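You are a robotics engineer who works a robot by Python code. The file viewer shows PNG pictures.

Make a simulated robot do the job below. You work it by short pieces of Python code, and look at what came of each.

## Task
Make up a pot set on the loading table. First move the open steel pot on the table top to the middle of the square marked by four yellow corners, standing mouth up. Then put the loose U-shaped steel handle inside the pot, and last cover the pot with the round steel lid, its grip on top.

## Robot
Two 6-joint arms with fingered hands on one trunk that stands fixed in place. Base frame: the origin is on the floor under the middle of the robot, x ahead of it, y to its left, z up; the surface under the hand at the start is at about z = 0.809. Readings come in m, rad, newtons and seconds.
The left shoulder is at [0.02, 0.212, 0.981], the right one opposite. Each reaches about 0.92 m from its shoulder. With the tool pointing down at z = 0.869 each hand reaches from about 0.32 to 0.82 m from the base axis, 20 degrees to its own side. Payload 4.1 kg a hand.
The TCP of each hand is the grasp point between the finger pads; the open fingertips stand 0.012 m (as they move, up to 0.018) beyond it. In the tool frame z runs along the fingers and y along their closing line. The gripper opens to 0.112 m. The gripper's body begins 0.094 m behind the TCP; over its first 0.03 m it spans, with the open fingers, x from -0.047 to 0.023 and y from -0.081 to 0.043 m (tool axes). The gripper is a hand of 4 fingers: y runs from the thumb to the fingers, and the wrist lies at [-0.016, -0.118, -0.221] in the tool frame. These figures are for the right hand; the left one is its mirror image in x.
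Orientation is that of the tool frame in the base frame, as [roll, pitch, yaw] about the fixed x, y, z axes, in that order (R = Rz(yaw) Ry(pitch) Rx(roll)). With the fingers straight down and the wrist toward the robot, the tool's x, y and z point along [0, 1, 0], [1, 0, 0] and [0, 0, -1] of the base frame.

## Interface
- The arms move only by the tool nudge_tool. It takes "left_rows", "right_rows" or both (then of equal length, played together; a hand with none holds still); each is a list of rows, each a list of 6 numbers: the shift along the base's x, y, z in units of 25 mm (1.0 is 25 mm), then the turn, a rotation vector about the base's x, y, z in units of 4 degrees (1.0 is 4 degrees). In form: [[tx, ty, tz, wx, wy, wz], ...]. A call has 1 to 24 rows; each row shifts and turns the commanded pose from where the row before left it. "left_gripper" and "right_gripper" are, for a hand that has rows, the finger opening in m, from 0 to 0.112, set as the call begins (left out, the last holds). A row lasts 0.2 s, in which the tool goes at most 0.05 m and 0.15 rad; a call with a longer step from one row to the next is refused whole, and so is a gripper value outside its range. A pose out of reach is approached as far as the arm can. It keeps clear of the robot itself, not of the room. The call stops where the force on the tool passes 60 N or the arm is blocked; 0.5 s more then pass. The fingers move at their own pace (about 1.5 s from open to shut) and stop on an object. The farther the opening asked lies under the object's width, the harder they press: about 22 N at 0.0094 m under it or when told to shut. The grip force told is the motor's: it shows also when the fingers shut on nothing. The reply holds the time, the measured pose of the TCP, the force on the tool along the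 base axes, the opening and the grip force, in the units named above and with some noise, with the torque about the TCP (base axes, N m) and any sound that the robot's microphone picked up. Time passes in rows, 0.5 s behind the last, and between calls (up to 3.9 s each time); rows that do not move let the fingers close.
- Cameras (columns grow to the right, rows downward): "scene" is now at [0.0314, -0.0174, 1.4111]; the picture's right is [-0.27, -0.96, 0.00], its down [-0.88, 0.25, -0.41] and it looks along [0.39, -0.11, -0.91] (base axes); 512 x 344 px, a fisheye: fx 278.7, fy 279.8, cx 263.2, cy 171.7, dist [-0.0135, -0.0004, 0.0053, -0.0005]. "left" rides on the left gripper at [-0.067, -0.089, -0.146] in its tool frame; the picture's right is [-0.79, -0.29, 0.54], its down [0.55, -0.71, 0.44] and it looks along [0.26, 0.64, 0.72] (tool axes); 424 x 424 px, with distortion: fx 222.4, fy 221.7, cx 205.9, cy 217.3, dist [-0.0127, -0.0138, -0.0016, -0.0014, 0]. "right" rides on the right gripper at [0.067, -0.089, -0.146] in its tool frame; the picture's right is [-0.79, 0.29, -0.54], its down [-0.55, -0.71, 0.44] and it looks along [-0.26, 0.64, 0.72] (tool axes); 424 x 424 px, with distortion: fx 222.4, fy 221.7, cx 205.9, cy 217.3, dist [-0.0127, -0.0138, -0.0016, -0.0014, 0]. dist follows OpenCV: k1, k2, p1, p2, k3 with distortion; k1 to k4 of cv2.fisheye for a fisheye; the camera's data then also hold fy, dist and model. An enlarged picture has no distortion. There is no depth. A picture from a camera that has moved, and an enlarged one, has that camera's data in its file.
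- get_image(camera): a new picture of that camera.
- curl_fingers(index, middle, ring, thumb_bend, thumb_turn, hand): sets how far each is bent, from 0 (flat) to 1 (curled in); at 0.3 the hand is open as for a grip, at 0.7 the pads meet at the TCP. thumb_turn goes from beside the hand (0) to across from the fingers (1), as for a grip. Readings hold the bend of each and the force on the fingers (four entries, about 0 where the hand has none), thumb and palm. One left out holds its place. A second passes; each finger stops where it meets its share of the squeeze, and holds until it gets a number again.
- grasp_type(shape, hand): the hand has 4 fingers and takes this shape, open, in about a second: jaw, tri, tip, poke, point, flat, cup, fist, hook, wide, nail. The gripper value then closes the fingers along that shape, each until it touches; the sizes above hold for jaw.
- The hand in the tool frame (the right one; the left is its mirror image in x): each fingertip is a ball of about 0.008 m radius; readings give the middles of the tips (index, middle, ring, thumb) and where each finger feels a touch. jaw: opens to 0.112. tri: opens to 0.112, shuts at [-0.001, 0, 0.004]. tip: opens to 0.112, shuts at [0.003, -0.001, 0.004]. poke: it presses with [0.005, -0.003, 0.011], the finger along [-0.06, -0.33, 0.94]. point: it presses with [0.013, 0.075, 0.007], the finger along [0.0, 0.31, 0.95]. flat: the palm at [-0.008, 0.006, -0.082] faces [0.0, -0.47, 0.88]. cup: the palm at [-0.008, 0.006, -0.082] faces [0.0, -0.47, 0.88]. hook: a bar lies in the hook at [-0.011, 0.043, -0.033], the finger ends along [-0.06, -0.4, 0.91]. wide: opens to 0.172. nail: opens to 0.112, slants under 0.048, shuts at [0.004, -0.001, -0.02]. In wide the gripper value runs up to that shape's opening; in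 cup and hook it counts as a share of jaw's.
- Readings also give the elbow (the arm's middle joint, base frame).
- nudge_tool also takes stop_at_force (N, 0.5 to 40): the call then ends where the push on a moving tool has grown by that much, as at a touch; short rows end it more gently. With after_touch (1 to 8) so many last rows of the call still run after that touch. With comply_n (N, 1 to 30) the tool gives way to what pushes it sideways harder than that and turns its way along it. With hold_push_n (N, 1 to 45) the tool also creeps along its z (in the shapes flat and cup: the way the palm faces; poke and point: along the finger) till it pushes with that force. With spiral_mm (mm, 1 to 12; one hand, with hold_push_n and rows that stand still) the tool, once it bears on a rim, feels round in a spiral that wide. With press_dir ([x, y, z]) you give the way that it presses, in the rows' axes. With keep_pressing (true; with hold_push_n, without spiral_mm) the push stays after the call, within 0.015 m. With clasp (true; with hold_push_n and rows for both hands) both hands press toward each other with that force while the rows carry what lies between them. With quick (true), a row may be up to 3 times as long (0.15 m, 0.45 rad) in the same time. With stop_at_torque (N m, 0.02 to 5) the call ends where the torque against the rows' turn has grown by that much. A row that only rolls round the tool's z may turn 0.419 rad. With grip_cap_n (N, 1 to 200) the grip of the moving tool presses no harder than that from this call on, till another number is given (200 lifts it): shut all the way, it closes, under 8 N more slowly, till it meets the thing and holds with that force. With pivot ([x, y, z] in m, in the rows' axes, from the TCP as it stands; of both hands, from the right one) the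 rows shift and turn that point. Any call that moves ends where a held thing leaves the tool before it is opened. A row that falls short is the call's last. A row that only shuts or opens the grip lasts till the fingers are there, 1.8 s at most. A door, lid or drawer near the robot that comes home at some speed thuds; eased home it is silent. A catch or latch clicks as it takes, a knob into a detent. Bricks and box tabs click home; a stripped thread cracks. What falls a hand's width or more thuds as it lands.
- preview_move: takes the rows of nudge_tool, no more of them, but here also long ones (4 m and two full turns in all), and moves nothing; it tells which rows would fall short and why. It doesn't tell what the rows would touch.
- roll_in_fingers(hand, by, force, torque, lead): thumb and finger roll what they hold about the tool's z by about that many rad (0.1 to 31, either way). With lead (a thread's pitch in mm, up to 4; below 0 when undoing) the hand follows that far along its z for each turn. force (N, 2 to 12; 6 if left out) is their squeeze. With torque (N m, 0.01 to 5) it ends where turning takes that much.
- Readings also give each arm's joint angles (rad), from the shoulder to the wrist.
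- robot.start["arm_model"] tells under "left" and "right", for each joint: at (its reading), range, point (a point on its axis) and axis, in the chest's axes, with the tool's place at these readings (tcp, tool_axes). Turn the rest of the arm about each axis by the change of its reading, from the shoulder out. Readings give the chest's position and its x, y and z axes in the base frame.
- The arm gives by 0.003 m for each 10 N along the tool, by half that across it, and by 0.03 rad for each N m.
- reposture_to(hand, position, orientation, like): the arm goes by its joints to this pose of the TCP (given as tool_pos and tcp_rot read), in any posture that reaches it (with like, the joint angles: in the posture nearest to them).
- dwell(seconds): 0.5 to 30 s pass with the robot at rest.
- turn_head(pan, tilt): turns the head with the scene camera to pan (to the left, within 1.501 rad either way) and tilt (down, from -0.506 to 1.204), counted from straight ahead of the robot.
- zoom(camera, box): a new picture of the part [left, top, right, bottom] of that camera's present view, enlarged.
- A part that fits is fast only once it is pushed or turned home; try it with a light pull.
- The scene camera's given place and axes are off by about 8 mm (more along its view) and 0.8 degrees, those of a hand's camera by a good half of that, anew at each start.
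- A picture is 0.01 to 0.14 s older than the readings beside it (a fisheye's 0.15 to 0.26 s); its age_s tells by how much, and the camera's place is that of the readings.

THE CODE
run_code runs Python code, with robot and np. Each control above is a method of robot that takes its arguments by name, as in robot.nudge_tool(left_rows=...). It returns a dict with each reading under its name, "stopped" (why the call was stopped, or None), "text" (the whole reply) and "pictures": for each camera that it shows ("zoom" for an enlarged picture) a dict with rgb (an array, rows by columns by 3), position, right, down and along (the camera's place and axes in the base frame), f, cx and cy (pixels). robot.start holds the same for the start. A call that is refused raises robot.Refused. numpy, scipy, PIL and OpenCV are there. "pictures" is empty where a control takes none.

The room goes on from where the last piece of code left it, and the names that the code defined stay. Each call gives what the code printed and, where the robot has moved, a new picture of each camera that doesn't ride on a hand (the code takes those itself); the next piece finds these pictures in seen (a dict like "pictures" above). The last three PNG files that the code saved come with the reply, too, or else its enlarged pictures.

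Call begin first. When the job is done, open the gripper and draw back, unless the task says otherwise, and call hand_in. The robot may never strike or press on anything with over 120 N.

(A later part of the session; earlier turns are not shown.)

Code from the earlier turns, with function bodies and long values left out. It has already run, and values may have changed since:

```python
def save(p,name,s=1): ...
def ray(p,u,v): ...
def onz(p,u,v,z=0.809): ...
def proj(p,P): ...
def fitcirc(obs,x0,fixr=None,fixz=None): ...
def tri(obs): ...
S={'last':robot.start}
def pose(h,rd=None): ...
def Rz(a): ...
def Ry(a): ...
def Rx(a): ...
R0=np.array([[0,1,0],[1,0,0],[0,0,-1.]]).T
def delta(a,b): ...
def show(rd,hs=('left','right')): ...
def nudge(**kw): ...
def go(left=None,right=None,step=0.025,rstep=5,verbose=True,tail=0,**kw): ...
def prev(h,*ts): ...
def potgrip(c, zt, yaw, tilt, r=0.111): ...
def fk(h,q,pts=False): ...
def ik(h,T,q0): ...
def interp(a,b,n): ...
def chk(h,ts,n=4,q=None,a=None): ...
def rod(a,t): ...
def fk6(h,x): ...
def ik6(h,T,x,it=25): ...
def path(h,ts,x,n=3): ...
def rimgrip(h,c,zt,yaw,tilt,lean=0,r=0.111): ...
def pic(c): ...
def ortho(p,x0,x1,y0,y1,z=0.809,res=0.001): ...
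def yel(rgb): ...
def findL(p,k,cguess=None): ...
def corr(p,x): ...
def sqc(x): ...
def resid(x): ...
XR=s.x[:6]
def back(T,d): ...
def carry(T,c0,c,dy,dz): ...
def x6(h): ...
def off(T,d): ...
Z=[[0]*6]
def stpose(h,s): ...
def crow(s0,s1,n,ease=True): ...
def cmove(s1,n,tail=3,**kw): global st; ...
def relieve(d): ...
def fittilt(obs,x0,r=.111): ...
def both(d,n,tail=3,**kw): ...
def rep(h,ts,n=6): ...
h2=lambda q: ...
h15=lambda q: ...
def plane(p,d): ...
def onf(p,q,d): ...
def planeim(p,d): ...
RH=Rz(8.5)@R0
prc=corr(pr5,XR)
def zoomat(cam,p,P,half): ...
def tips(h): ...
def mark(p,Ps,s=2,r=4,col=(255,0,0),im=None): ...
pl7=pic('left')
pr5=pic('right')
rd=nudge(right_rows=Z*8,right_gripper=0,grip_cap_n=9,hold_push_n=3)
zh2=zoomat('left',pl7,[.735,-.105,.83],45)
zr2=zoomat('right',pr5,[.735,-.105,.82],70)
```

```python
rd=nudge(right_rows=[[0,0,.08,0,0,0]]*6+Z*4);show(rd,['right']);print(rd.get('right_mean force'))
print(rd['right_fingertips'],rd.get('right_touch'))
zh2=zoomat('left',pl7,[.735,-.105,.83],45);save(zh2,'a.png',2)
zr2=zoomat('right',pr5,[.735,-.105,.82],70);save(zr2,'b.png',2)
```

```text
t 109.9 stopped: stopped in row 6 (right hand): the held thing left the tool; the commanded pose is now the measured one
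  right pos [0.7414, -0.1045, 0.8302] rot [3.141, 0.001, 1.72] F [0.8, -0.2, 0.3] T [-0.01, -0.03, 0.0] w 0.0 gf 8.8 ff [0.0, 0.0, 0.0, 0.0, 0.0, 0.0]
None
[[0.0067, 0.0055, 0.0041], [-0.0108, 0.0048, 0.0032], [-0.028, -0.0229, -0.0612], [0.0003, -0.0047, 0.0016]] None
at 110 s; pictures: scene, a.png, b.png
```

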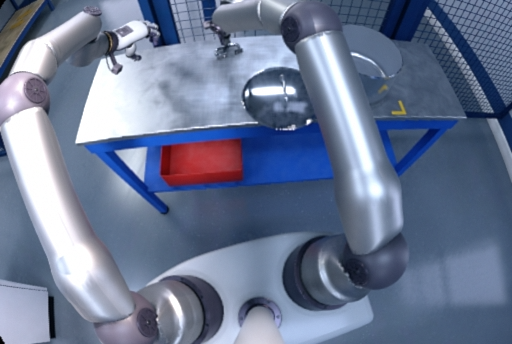

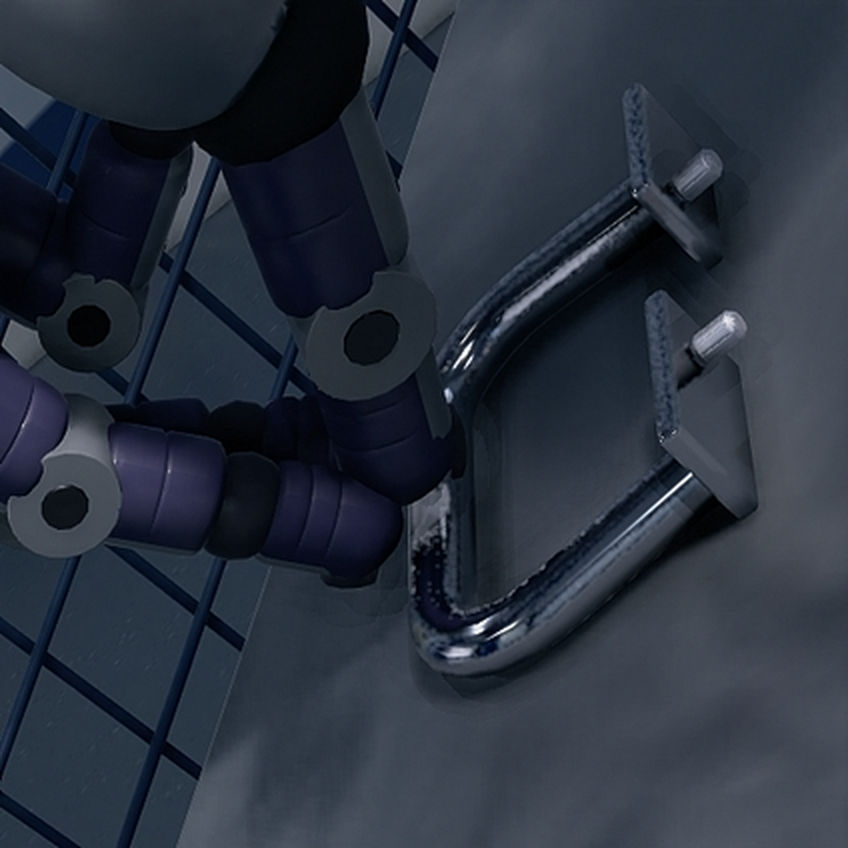

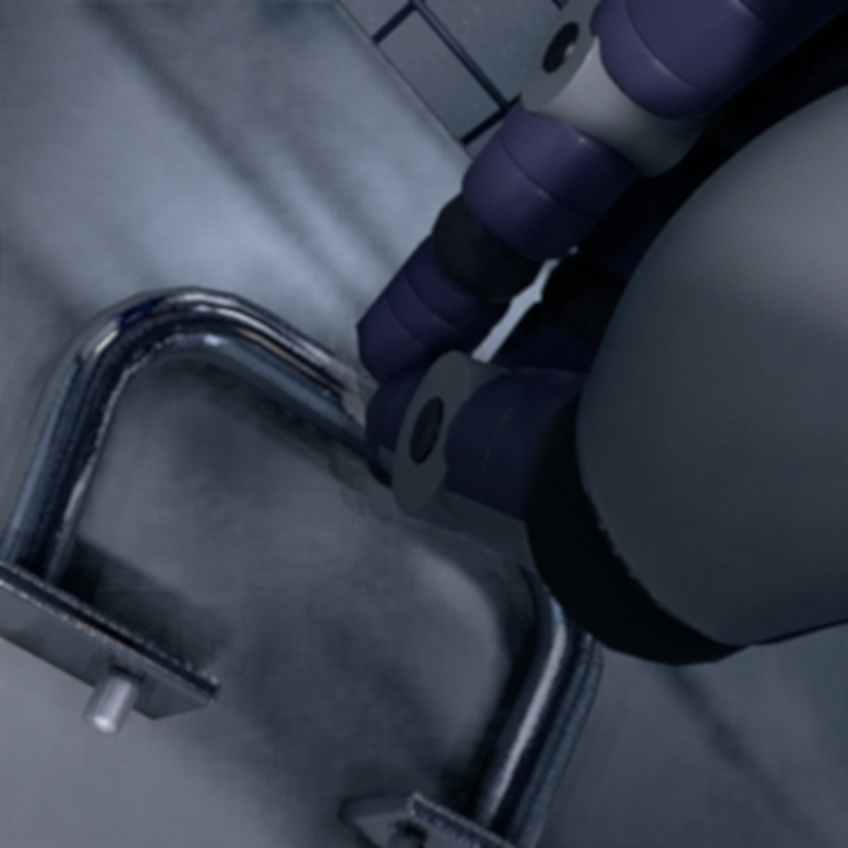

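```python
go(right=(np.array([.742,-.105,.865]),RH),step=.012,verbose=False)
rd=robot.grasp_type(shape='nail',hand='right');S['last']=rd
rd=nudge(right_rows=Z*7,right_gripper=.021,grip_cap_n=5)
print(rd['right_fingertips'])
go(right=(np.array([.7445,-.1060,.820]),RH),step=.008,tail=2)
print(tips('right'))
zh2=zoomat('left',pl7,[.73,-.105,.83],45);save(zh2,'a.png',2)
zr2=zoomat('right',pr5,[.73,-.105,.82],80);save(zr2,'b.png',2)
zs=robot.zoom(camera='scene',box=[205,20,255,70])['pictures']['zoom'];save(zs,'c.png',1.5)
```

```text
[[0.0076, 0.0178, -0.0188], [-0.0109, -0.0154, -0.0352], [-0.0274, -0.0216, -0.0449], [0.0017, -0.0195, -0.021]]
t 116.9 stopped: None
  right pos [0.7421, -0.1063, 0.8211] rot [-3.14, 0.001, 1.72] F [-0.9, 0.0, -0.3] T [0.0, 0.01, -0.02] w 0.0211 gf 0.1 ff [0.0, 0.0, 0.1, 0.0, 0.0, 0.0]
  err right [ 2.4  0.3 -1.1] mm [ 0.0702 -0.0818 -0.0487] deg
[[ 0.7586 -0.0961  0.8399]
 [ 0.7285 -0.1193  0.8563]
 [ 0.7249 -0.1366  0.8661]
 [ 0.7226 -0.1075  0.8421]]
at 117 s; pictures: scene, a.png, b.png, c.png
```

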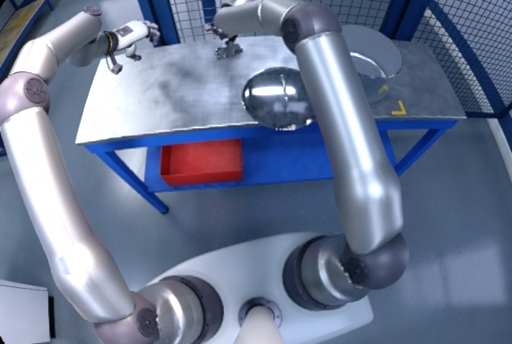

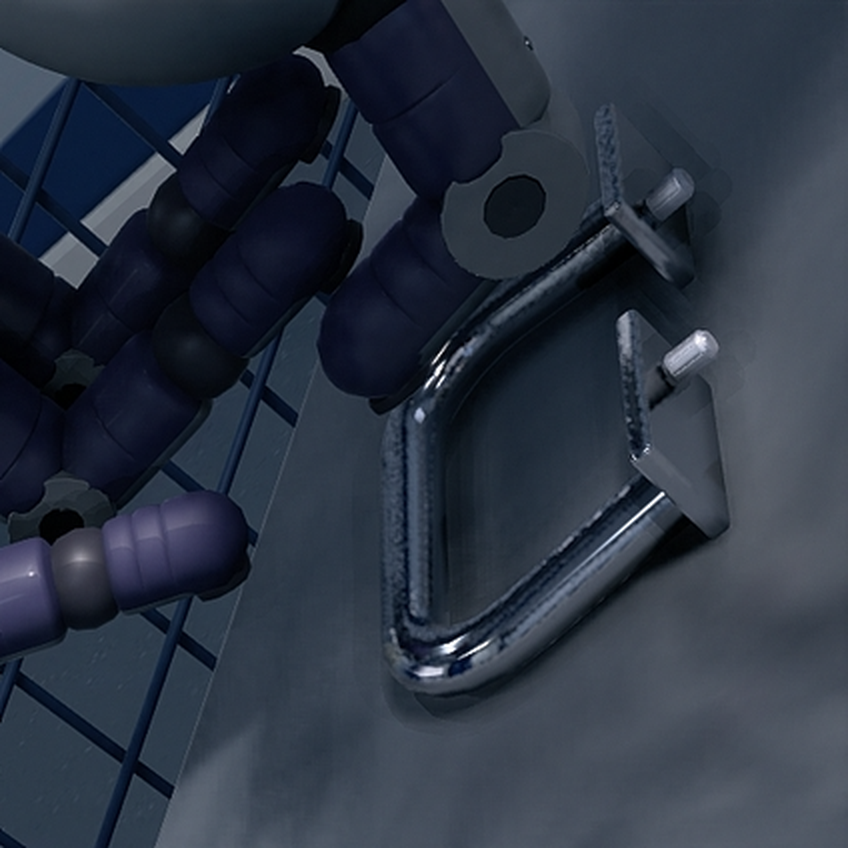

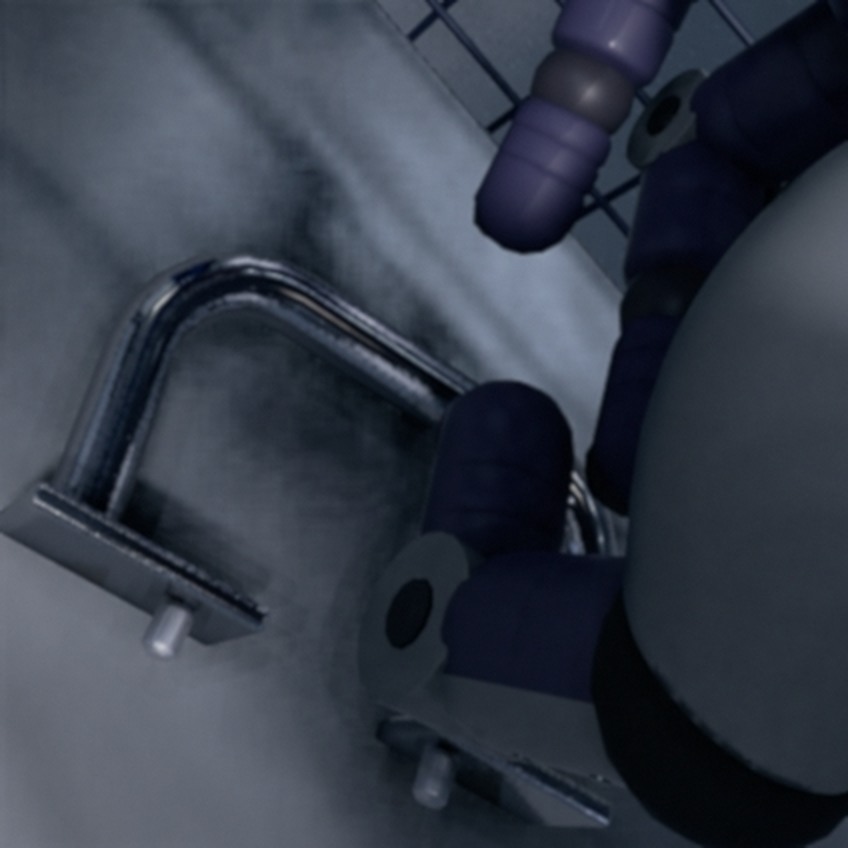

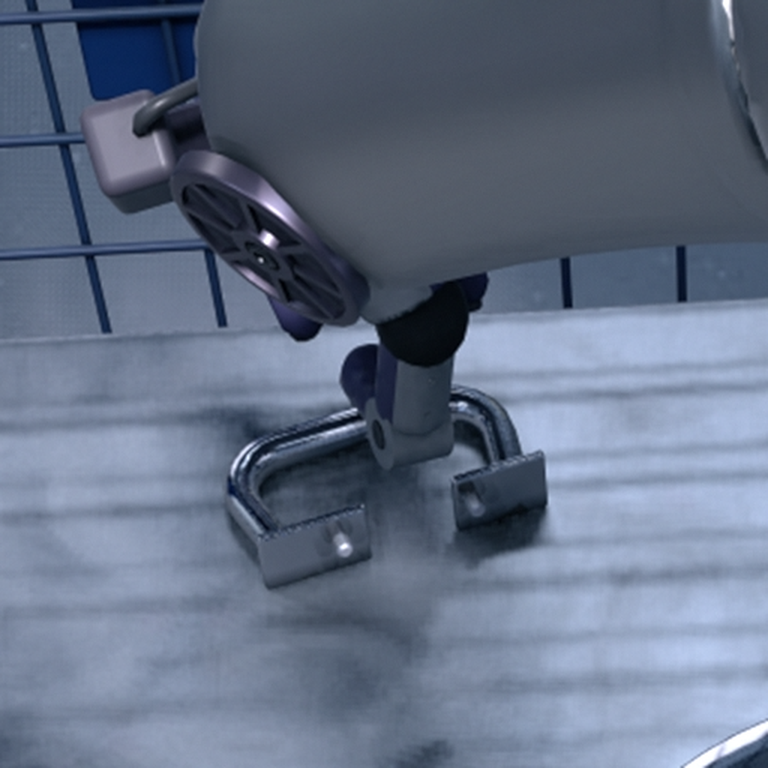

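```python
rd=nudge(right_rows=[[.001/.025/2,.0033/.025/2,-.004/.025/2,0,0,0]]*2+Z*2);show(rd,['right'])
rd=nudge(right_rows=[[0,0,-.06,0,0,0]]*16,stop_at_force=2.5);show(rd,['right'])
print(rd['right_fingertips'],rd.get('right_touch'),tips('right'))
zh2=zoomat('left',pl7,[.73,-.105,.83],45);save(zh2,'a.png',2)
zr2=zoomat('right',pic('right'),[.73,-.105,.82],80);save(zr2,'b.png',2)
zs=robot.zoom(camera='scene',box=[205,20,255,70])['pictures']['zoom'];save(zs,'c.png',1.5)
```

```text
t 117.8 stopped: None
  right pos [0.7445, -0.1035, 0.8179] rot [3.141, 0.003, 1.722] F [0.1, 0.9, -0.3] T [0.04, -0.05, 0.0] w 0.0211 gf 0.0 ff [0.0, 0.0, 0.0, 0.1, 0.1, 0.1]
t 121.4 stopped: stopped in row 16 (right hand): the force on the tool changed by as much as was asked; the commanded pose now lies on the row's line, as far along as the tool got
  right pos [0.7467, -0.1032, 0.7986] rot [3.141, 0.001, 1.72] F [-0.2, 0.0, 0.5] T [0.04, 0.0, -0.03] w 0.0215 gf 0.1 ff [0.9, 0.0, 0.0, 0.1, 0.0, 0.0]
[[0.0081, 0.0167, -0.0194], [-0.0109, -0.0154, -0.0352], [-0.0274, -0.0216, -0.0449], [0.0017, -0.0195, -0.021]] [[0.0116, 0.0132, -0.0107], None, None, None] [[ 0.762  -0.0927  0.818 ]
 [ 0.7331 -0.1162  0.8338]
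 [ 0.7294 -0.1335  0.8435]
 [ 0.7271 -0.1044  0.8196]]
at 121 s; pictures: scene, a.png, b.png, c.png
```

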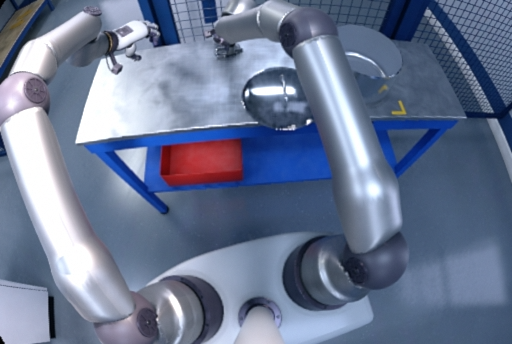

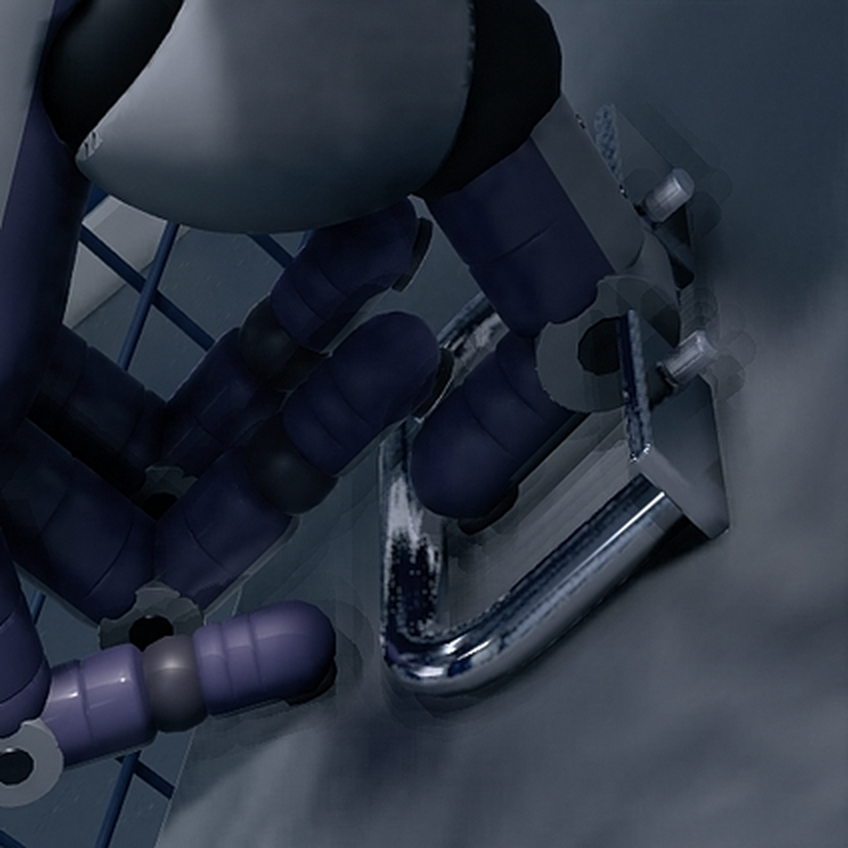

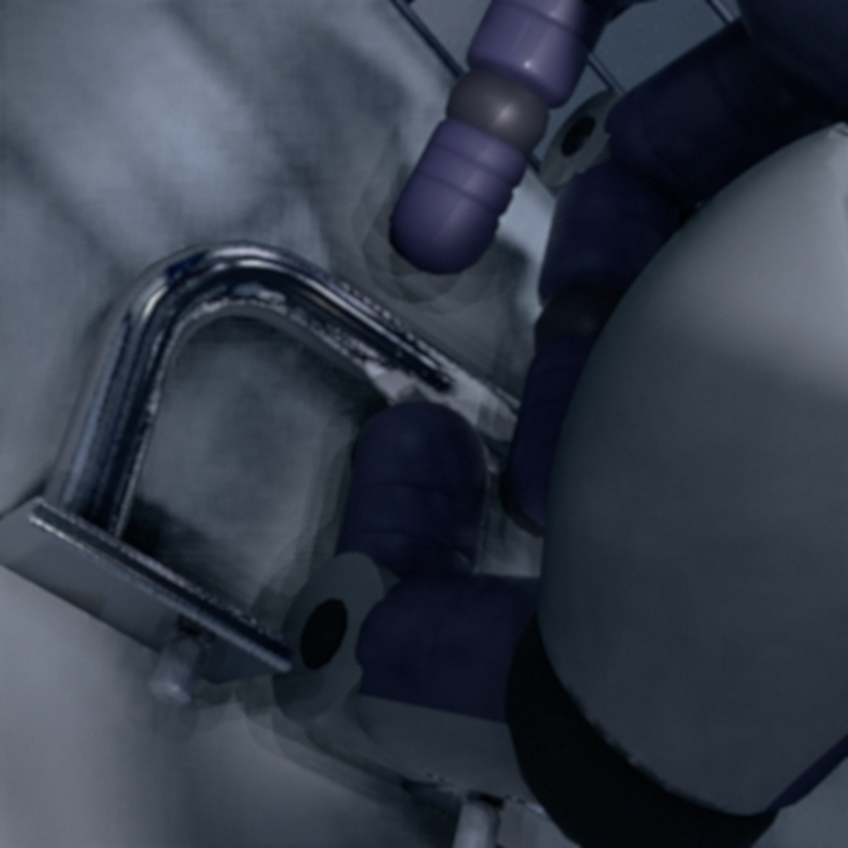

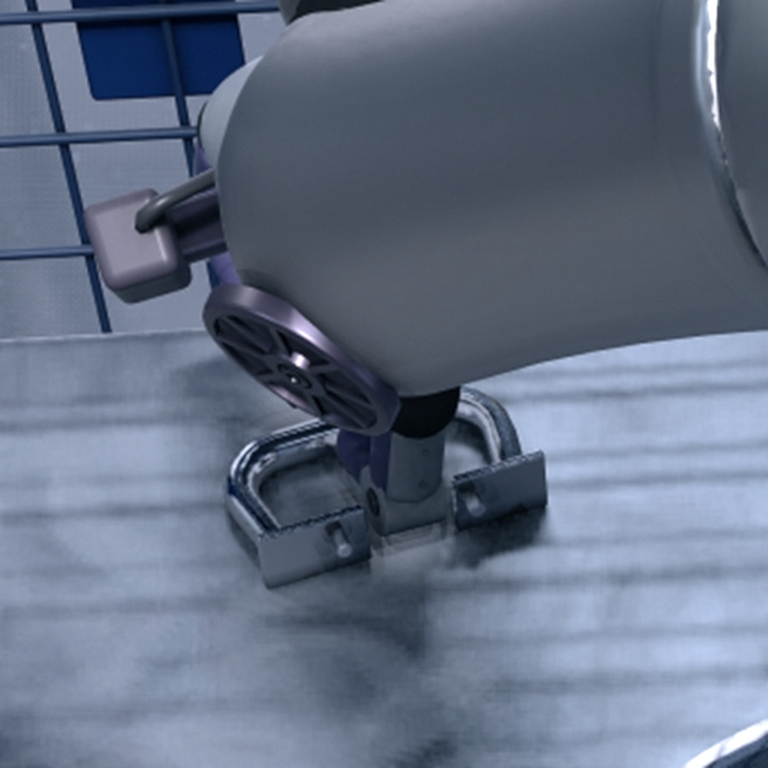

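```python
rd=nudge(right_rows=[[-.0025/.025,-.0017/.025,.0005/.025,0,0,0]]+Z*2);show(rd,['right'])
rd=nudge(right_rows=Z*4,hold_push_n=3);show(rd,['right']);print(rd.get('right_touch'))
rd=nudge(right_rows=Z*8,right_gripper=0,grip_cap_n=5,hold_push_n=3);show(rd,['right'])
print(rd['right_fingertips'],rd.get('right_touch'),tips('right'))
zh2=zoomat('left',pl7,[.73,-.105,.83],45);save(zh2,'a.png',2)
zr2=zoomat('right',pic('right'),[.73,-.105,.82],80);save(zr2,'b.png',2)
```

```text
t 122.1 stopped: None
  right pos [0.7427, -0.1052, 0.7991] rot [3.141, 0.001, 1.72] F [0.6, 0.3, 1.8] T [0.04, 0.0, -0.01] w 0.0202 gf 0.0 ff [1.1, 0.0, 0.0, 0.0, 0.0, 0.0]
t 123.1 stopped: None
  right pos [0.7435, -0.1054, 0.7972] rot [3.141, 0.001, 1.72] F [-0.6, -0.3, 2.6] T [0.05, -0.02, -0.02] w 0.0215 gf 0.0 ff [2.4, 0.0, 0.0, 0.0, 0.1, 0.0]
[[0.0121, 0.0143, -0.0115], None, None, None]
t 125.8 stopped: None
  right pos [0.7422, -0.1049, 0.7967] rot [3.141, 0.001, 1.72] F [0.3, -0.2, 2.9] T [0.04, 0.02, -0.05] w 0.0062 gf 5.0 ff [6.5, 0.0, 0.0, 0.1, 5.3, 0.0]
[[0.0072, 0.0089, -0.0203], [-0.0112, -0.0199, -0.0521], [-0.0264, -0.0247, -0.0606], [0.0004, -0.0122, -0.0202]] [[0.0081, 0.0048, -0.0178], None, None, [0.0019, -0.0062, -0.0189]] [[ 0.7499 -0.0964  0.817 ]
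 [ 0.7241 -0.1189  0.8488]
 [ 0.7217 -0.1346  0.8573]
 [ 0.7301 -0.1063  0.8169]]
at 126 s; pictures: scene, a.png, b.png
```

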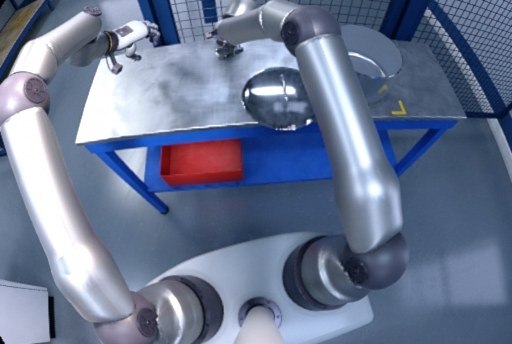

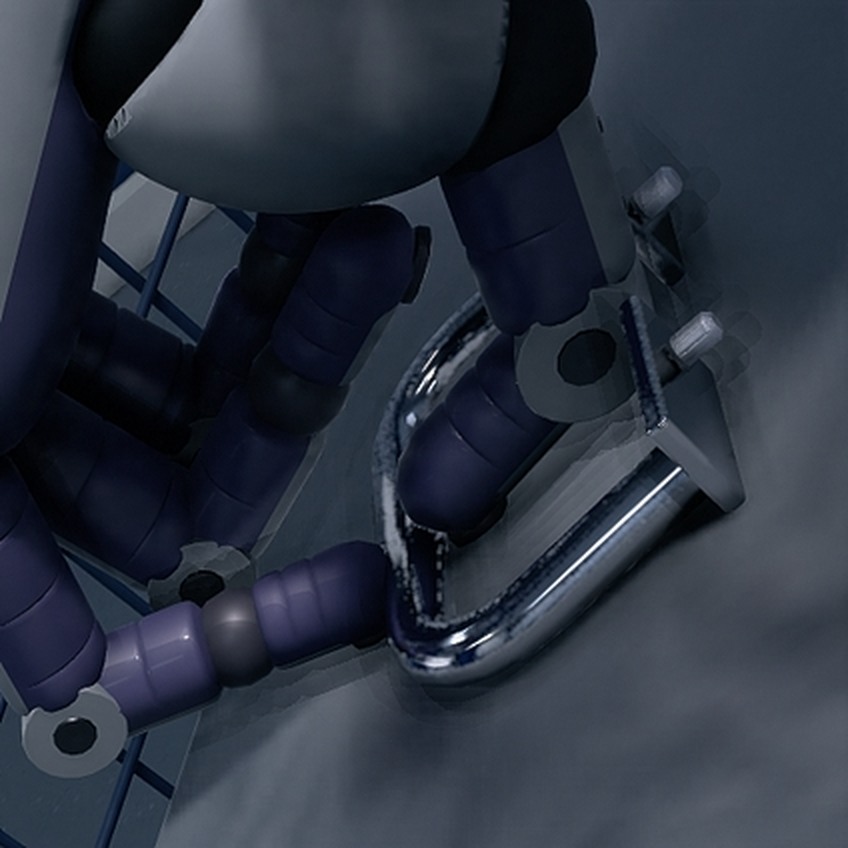

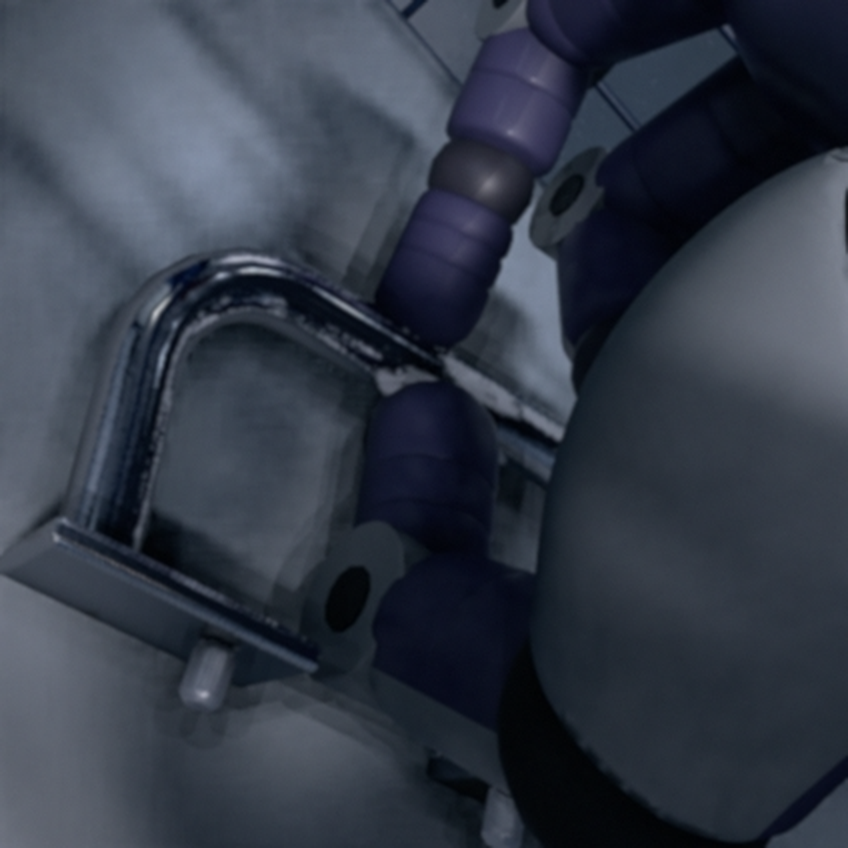

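```python
rd=nudge(right_rows=[[0,0,.1,0,0,0]]*6+Z*4);show(rd,['right']);print(rd.get('right_mean force'))
print(rd['right_fingertips'],rd.get('right_touch'))
zh2=zoomat('left',pl7,[.73,-.105,.83],45);save(zh2,'a.png',2)
zr2=zoomat('right',pic('right'),[.73,-.105,.83],80);save(zr2,'b.png',2)
```

```text
t 127.9 stopped: None
  right pos [0.7423, -0.105, 0.8112] rot [3.141, 0.001, 1.72] F [0.3, -0.8, -1.2] T [0.02, 0.02, -0.06] w 0.0054 gf 4.9 ff [3.7, 0.0, 0.0, 0.0, 4.0, 0.0]
[-0.09, -0.03, -0.59]
[[0.0072, 0.0089, -0.0203], [-0.0112, -0.0199, -0.0521], [-0.0264, -0.0247, -0.0606], [0.0004, -0.0122, -0.0202]] [[0.0077, 0.0034, -0.0186], None, None, [0.0062, -0.0055, -0.0147]]
at 128 s; pictures: scene, a.png, b.png
```

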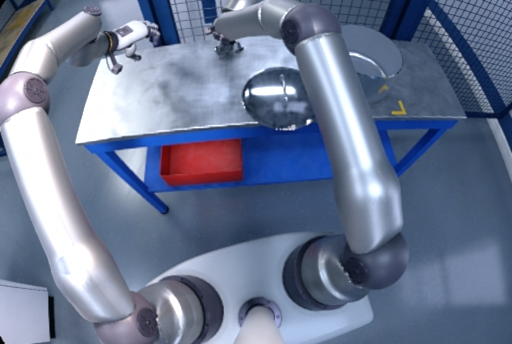

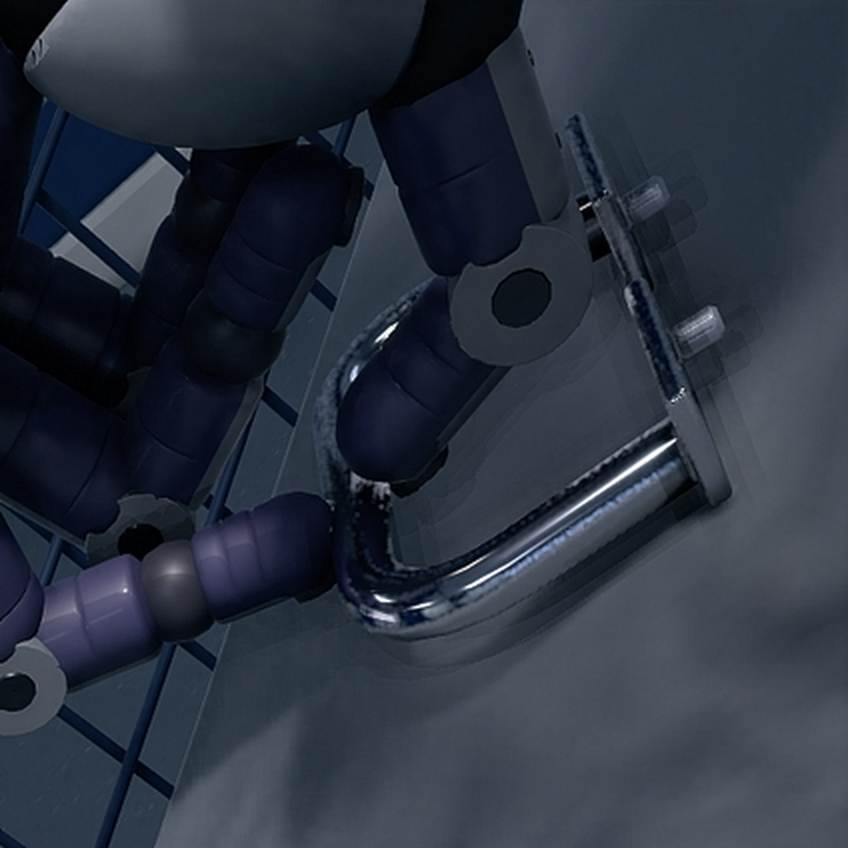

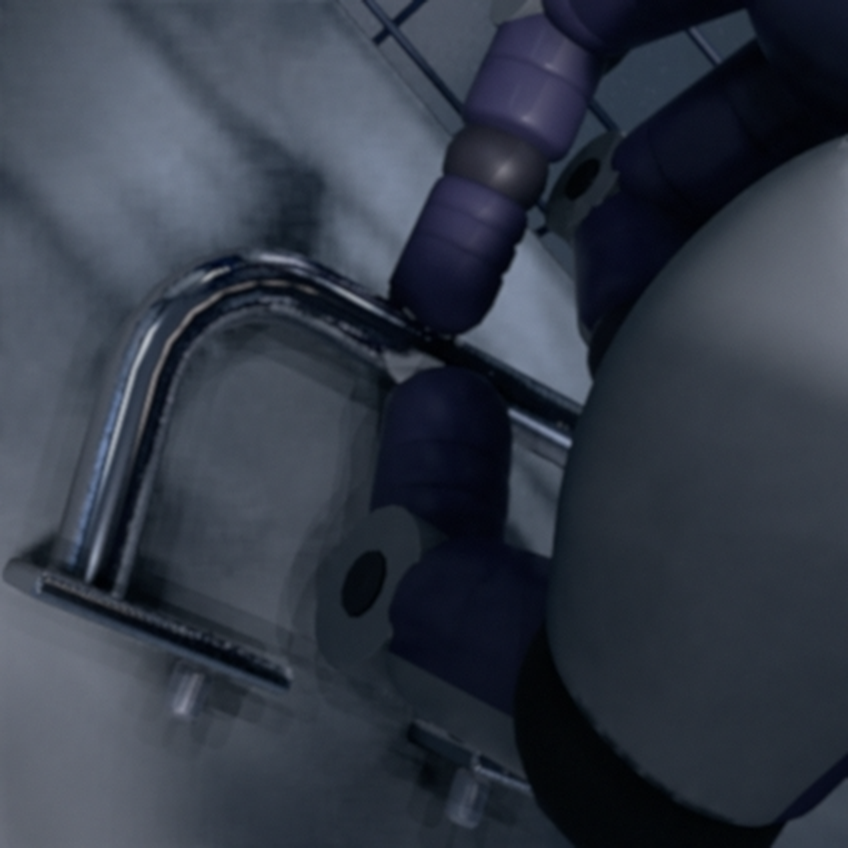

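```python
rd=nudge(right_rows=Z*6,right_gripper=0,grip_cap_n=9);show(rd,['right']);print(rd['right_fingertips'],rd.get('right_touch'))
if not rd['stopped']:
    rd=nudge(right_rows=[[0,0,.1,0,0,0]]*8+Z*4);show(rd,['right']);print(rd.get('right_mean force'))
    print(rd['right_fingertips'],rd.get('right_touch'))
zh2=zoomat('left',pl7,[.73,-.105,.84],45);save(zh2,'a.png',2)
zr2=zoomat('right',pic('right'),[.73,-.105,.84],80);save(zr2,'b.png',2)
```

```text
t 129.2 stopped: None
  right pos [0.7422, -0.105, 0.8112] rot [-3.14, 0.001, 1.72] F [-0.3, 0.3, -0.5] T [0.0, 0.0, 0.0] w 0.004 gf 9.1 ff [7.4, 0.0, 0.1, 0.0, 7.6, 0.0]
[[0.007, 0.0069, -0.0204], [-0.0109, -0.0195, -0.0544], [-0.0283, -0.0243, -0.0626], [0.0013, -0.0116, -0.0201]] [[0.006, 0.002, -0.0162], None, None, [0.0059, -0.006, -0.014]]
t 131.0 stopped: stopped in row 7 (right hand): the held thing left the tool; the commanded pose is now the measured one
  right pos [0.742, -0.1053, 0.8247] rot [-3.14, 0.001, 1.72] F [-0.5, -0.7, 0.1] T [0.02, 0.02, 0.0] w 0.0 gf 7.5 ff [0.1, 0.1, 0.0, 0.1, 0.0, 0.0]
None
[[0.0067, 0.0045, -0.0191], [-0.0112, -0.0163, -0.036], [-0.0265, -0.0212, -0.0445], [0.001, -0.0082, -0.0207]] None
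at 131 s; pictures: scene, a.png, b.png
```

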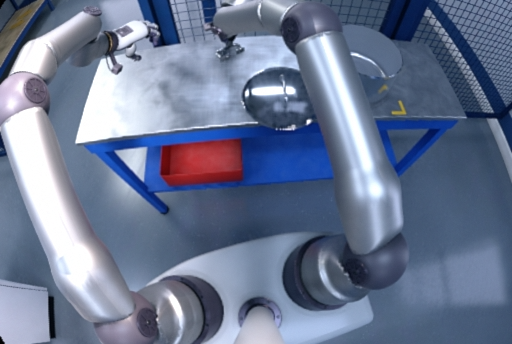

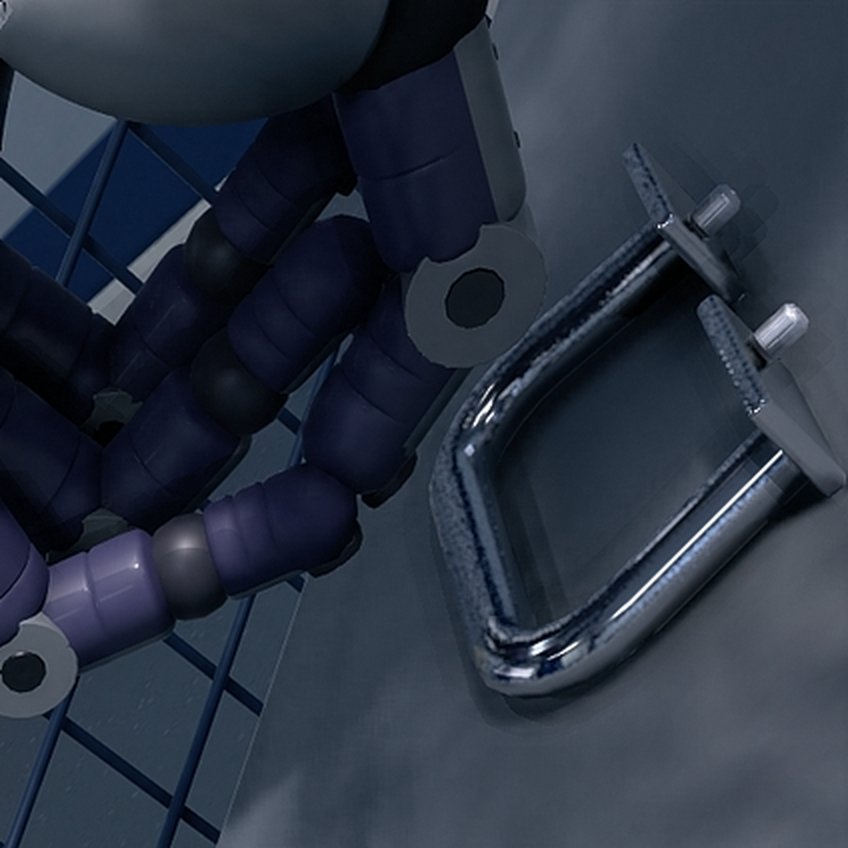

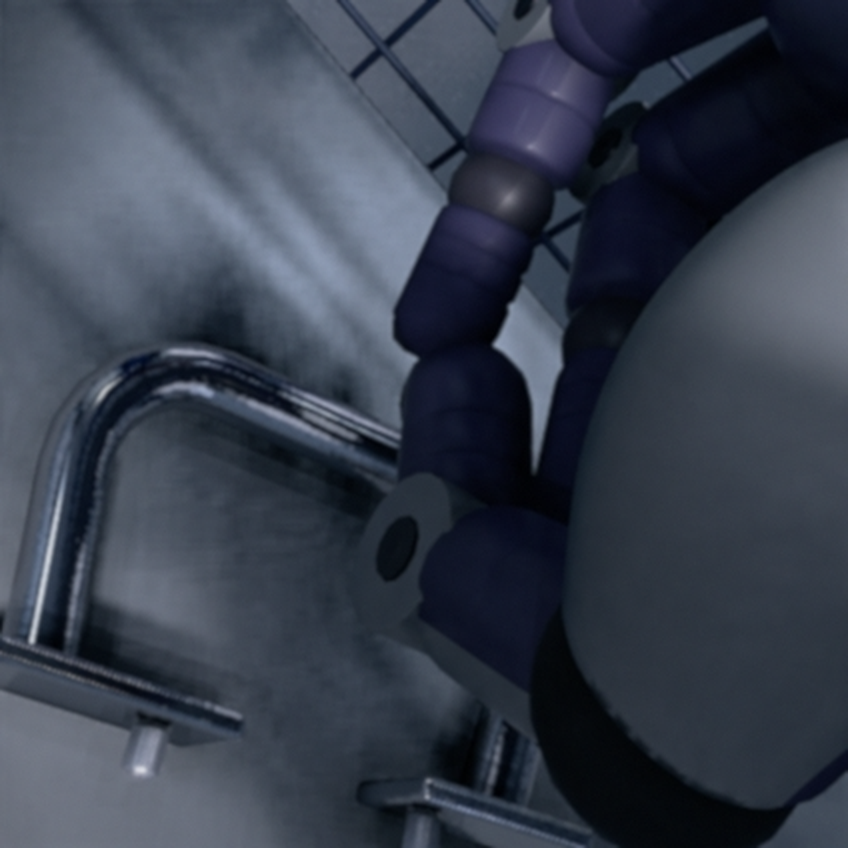

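```python
p=corr(zr2,XR)
print('bar',[onz(p,*h2(q),.8142) for q in [(250,390),(320,420),(390,452)]])
A=onz(p,*h2((241,722)),.827);B=onz(p,*h2((429,781)),.827);C=onz(p,*h2((3,640)),.827);print(A,B,C)
print('left',[onz(zh2,*h2(q),.827) for q in [(632,145),(665,222),(705,298),(756,410)]])
print('left bar',[onz(zh2,*h2(q),.8142) for q in [(463,500),(492,620)]])
go(right=off(pose('right'),[0,0,.04]),step=.012,verbose=False)
rd=robot.grasp_type(shape='tri',hand='right');S['last']=rd
rd=nudge(right_rows=Z*7,right_gripper=.024)
go(left=off(pose('left'),[-.04,.07,.01]),step=.02)
```

```text
bar [array([ 0.7305, -0.0891,  0.8142]), array([ 0.7341, -0.1008,  0.8142]), array([ 0.7376, -0.1133,  0.8142])]
[ 0.6888 -0.1075  0.827 ] [ 0.6968 -0.1337  0.827 ] [ 0.6806 -0.0783  0.827 ]
left [array([ 0.7085, -0.1629,  0.827 ]), array([ 0.7011, -0.1355,  0.827 ]), array([ 0.6934, -0.1099,  0.827 ]), array([ 0.6846, -0.0782,  0.827 ])]
left bar [array([ 0.7465, -0.1294,  0.8142]), array([ 0.7367, -0.0935,  0.8142])]
t 137.5 stopped: None
  left pos [0.6872, 0.2087, 0.9065] rot [2.846, -0.327, 0.664] F [0.0, 1.2, -0.5] T [-0.04, 0.0, -0.03] w 0.0502 gf 0.1 ff [0.0, 0.0, 0.0, 0.1, 0.1, 0.0]
  err left [ 2.2 -0.2  1.2] mm [0.0855 0.0669 0.0368] deg
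at 138 s; pictures: scene
```

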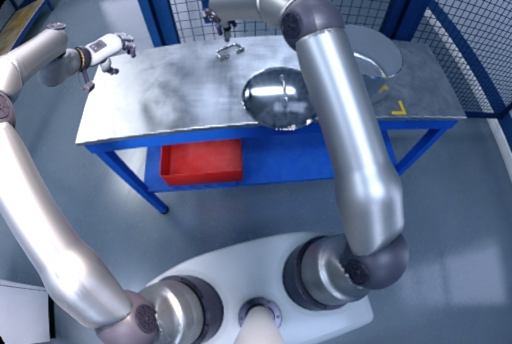

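```python
B0=(np.array([.7378,-.1075,.8245]),Rz(15.8)@R0);B1=(np.array([.675,-.05,.8245]),Rz(-55)@R0)
rep('right',[off(B0,[0,0,.03]),B0,B1,off(B1,[0,0,.05]),(np.array([.662,-.032,.87]),Rz(35)@R0),(np.array([.662,-.032,.82]),Rz(35)@R0)])
t=prev('right',off(B0,[0,0,.03]),B0,B1);print(t)
if t.startswith('every'):
    go(right=off(B0,[0,0,.02]),step=.008,tail=2)
    go(right=B0,step=.002,stop_at_force=2.5)
    rd=nudge(right_rows=Z*5,right_gripper=.008,grip_cap_n=4);show(rd,['right']);print(rd['right_fingertips'],rd.get('right_touch'))
zr2=zoomat('right',pic('right'),[.73,-.105,.82],80);save(zr2,'b.png',2)
```

```text
right e 0.0002 q5min 0.28 q3min 1.05 marg 0.75
[[-0.25  1.02  1.14 -0.75  0.51  0.56]
 [-0.23  1.03  1.1  -0.56  0.49  0.26]
 [-0.21  1.06  1.15 -0.63  0.41  0.33]
 [-0.47  1.2   1.12 -1.07  1.18  1.99]
 [-0.5   1.15  1.05 -1.02  1.26  1.89]
 [-0.34  0.9   1.35 -0.3   0.4  -0.12]
 [-0.3   0.96  1.41 -0.37  0.28 -0.07]]
every row is in reach
right fingertips at the last pose, as now bent (base frame): [[0.695, -0.062, 0.82], [0.679, -0.073, 0.82], [0.643, -0.048, 0.869], [0.665, -0.033, 0.82]]
t 138.7 stopped: None
  right pos [0.7393, -0.1086, 0.8444] rot [-3.141, 0.004, 1.847] F [-0.3, 0.1, -0.5] T [0.02, 0.02, 0.01] w 0.0229 gf 0.1 ff [0.0, 0.0, 0.1, 0.0, 0.0, 0.1]
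  err right [-1.5  1.1  0.1] mm [ 0.2298  0.0298 -0.0252] deg
t 141.0 stopped: None
  right pos [0.7387, -0.1078, 0.8244] rot [3.138, -0.002, 1.848] F [0.0, -0.4, 0.1] T [0.01, -0.02, 0.01] w 0.0228 gf 0.0 ff [0.0, 0.0, 0.0, 0.1, 0.0, 0.1]
  err right [-0.9  0.3  0.1] mm [-0.1664  0.1667 -0.0824] deg
t 142.6 stopped: None
  right pos [0.7386, -0.1079, 0.8246] rot [3.138, -0.002, 1.848] F [0.6, 0.0, 0.3] T [0.02, 0.01, 0.01] w 0.0065 gf 0.0 ff [0.0, 0.1, 0.1, 0.0, 0.0, 0.0]
[[0.0065, 0.0127, 0.0053], [-0.011, 0.0116, 0.0036], [-0.027, -0.0224, -0.0451], [-0.0001, -0.0133, 0.0049]] None
at 143 s; pictures: scene, b.png
```

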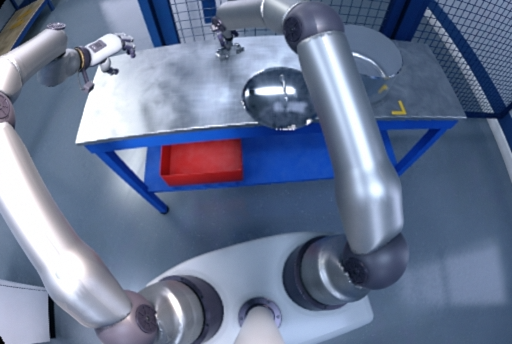

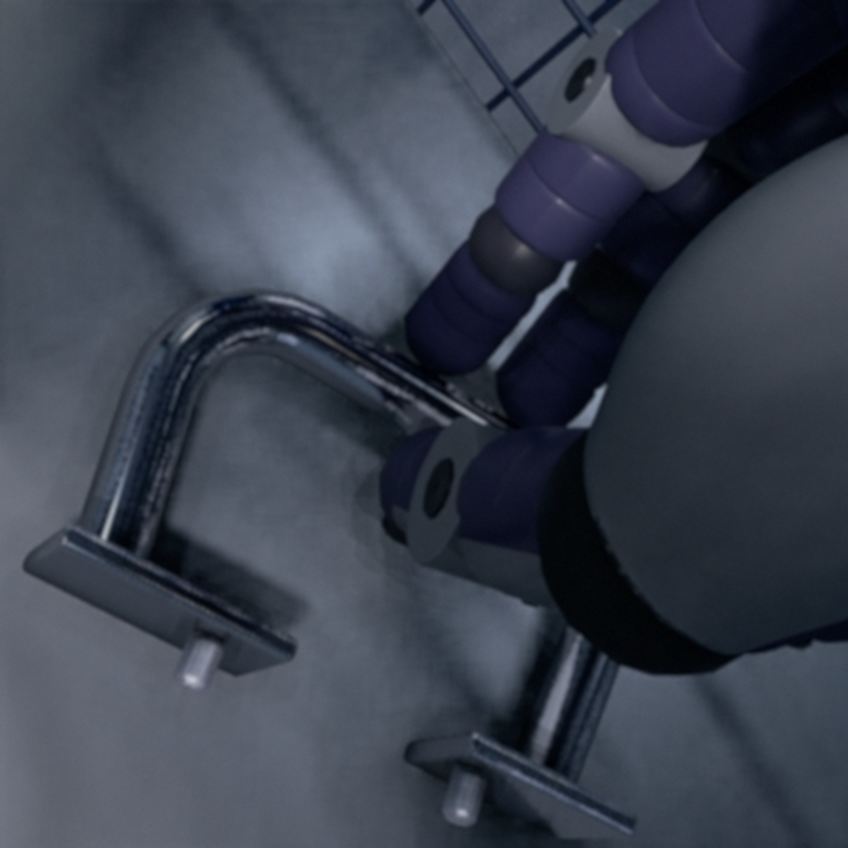

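```python
rd=nudge(right_rows=[[0,0,-.03,0,0,0]]+Z*4,right_gripper=.002,grip_cap_n=3);show(rd,['right']);print(rd['right_fingertips'],rd.get('right_touch'))
B1=(np.array([.668,-.055,.8238]),Rz(-52)@R0)
go(right=B1,step=.005,rstep=3)
zr2=zoomat('right',pic('right'),B1[0],100);save(zr2,'b.png',2)
```

```text
t 144.2 stopped: None
  right pos [0.7385, -0.1078, 0.8248] rot [3.138, -0.002, 1.848] F [0.1, -0.3, 1.0] T [0.03, 0.01, -0.01] w 0.004 gf 3.2 ff [1.9, 1.1, 0.1, 0.1, 3.4, 0.0]
[[0.0066, 0.0086, 0.0036], [-0.0105, 0.0105, 0.0048], [-0.028, -0.0228, -0.0552], [0.0003, -0.0102, 0.0027]] [[0.0072, 0.0037, 0.007], [-0.0114, 0.0041, 0.0061], None, [0.0008, -0.0031, 0.0066]]
t 149.2 stopped: None
  right pos [0.6674, -0.0534, 0.8247] rot [-3.139, -0.006, 0.661] F [1.3, -0.4, 3.0] T [-0.01, -0.05, 0.0] w 0.005 gf 2.7 ff [2.3, 1.7, 0.1, 0.1, 2.5, 0.0]
  err right [ 0.6 -1.6 -0.9] mm [-0.3285  0.1798  0.127 ] deg
at 149 s; pictures: scene, b.png
```

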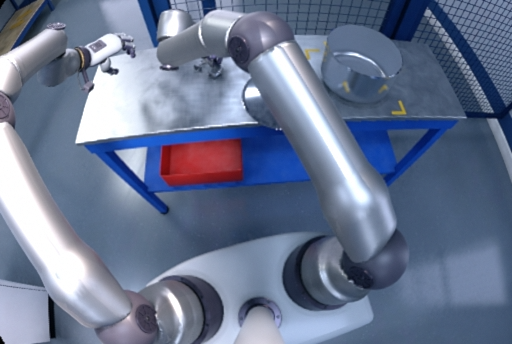

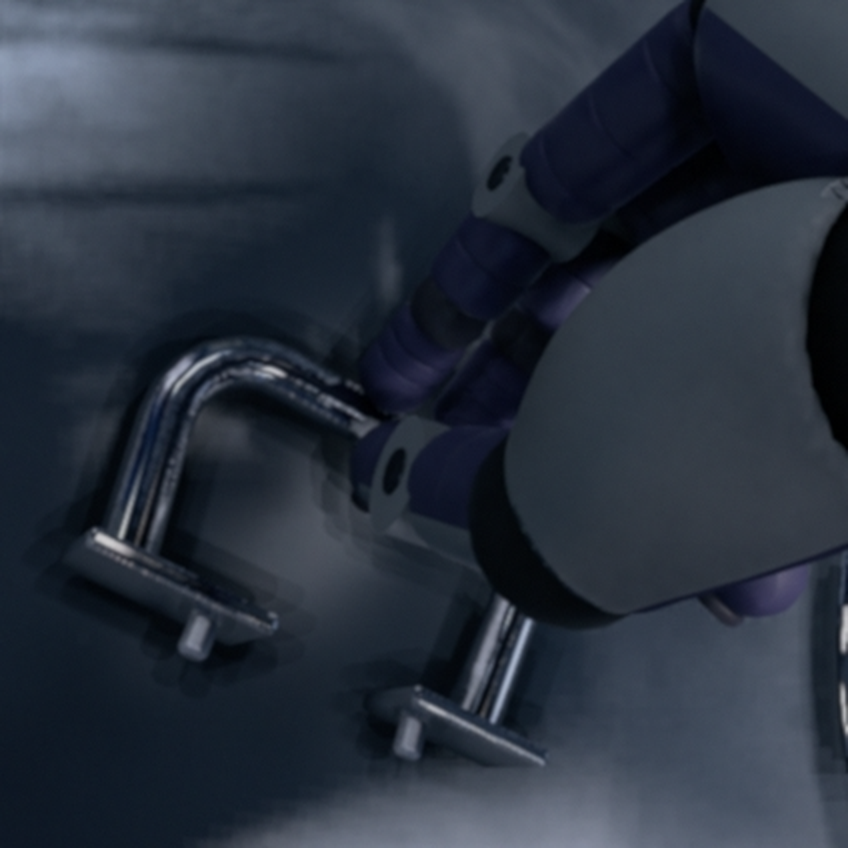

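```python
rd=nudge(right_rows=Z*4,right_gripper=.022)
go(right=off(pose('right'),[0,0,.045]),step=.008,verbose=False)
hc=np.array([.6674,-.0534])+.0235*np.array([-.616,.788])
go(right=(np.array([*hc,.87]),Rz(38)@R0),step=.01,rstep=6,right_gripper=.102,tail=2)
print(S['last']['right_fingertips'])
pr6=pic('right');zr2=zoomat('right',pr6,[*hc,.82],90);save(zr2,'b.png',2)
pl7=pic('left');zh2=zoomat('left',pl7,[*hc,.83],55);save(zh2,'a.png',2)
```

```text
t 156.4 stopped: None
  right pos [0.6529, -0.0336, 0.8707] rot [3.137, 0.003, 2.234] F [0.1, -0.2, -0.3] T [0.0, -0.02, -0.01] w 0.1036 gf 0.1 ff [0.1, 0.0, 0.1, 0.0, 0.0, 0.0]
  err right [ 0.024 -1.282 -0.7  ] mm [-0.0266  0.3132  0.0008] deg
[[0.0113, 0.059, 0.0049], [-0.0107, 0.0583, 0.0056], [-0.0267, -0.0215, -0.0446], [0.0003, -0.06, 0.004]]
at 156 s; pictures: scene, b.png, a.png
```

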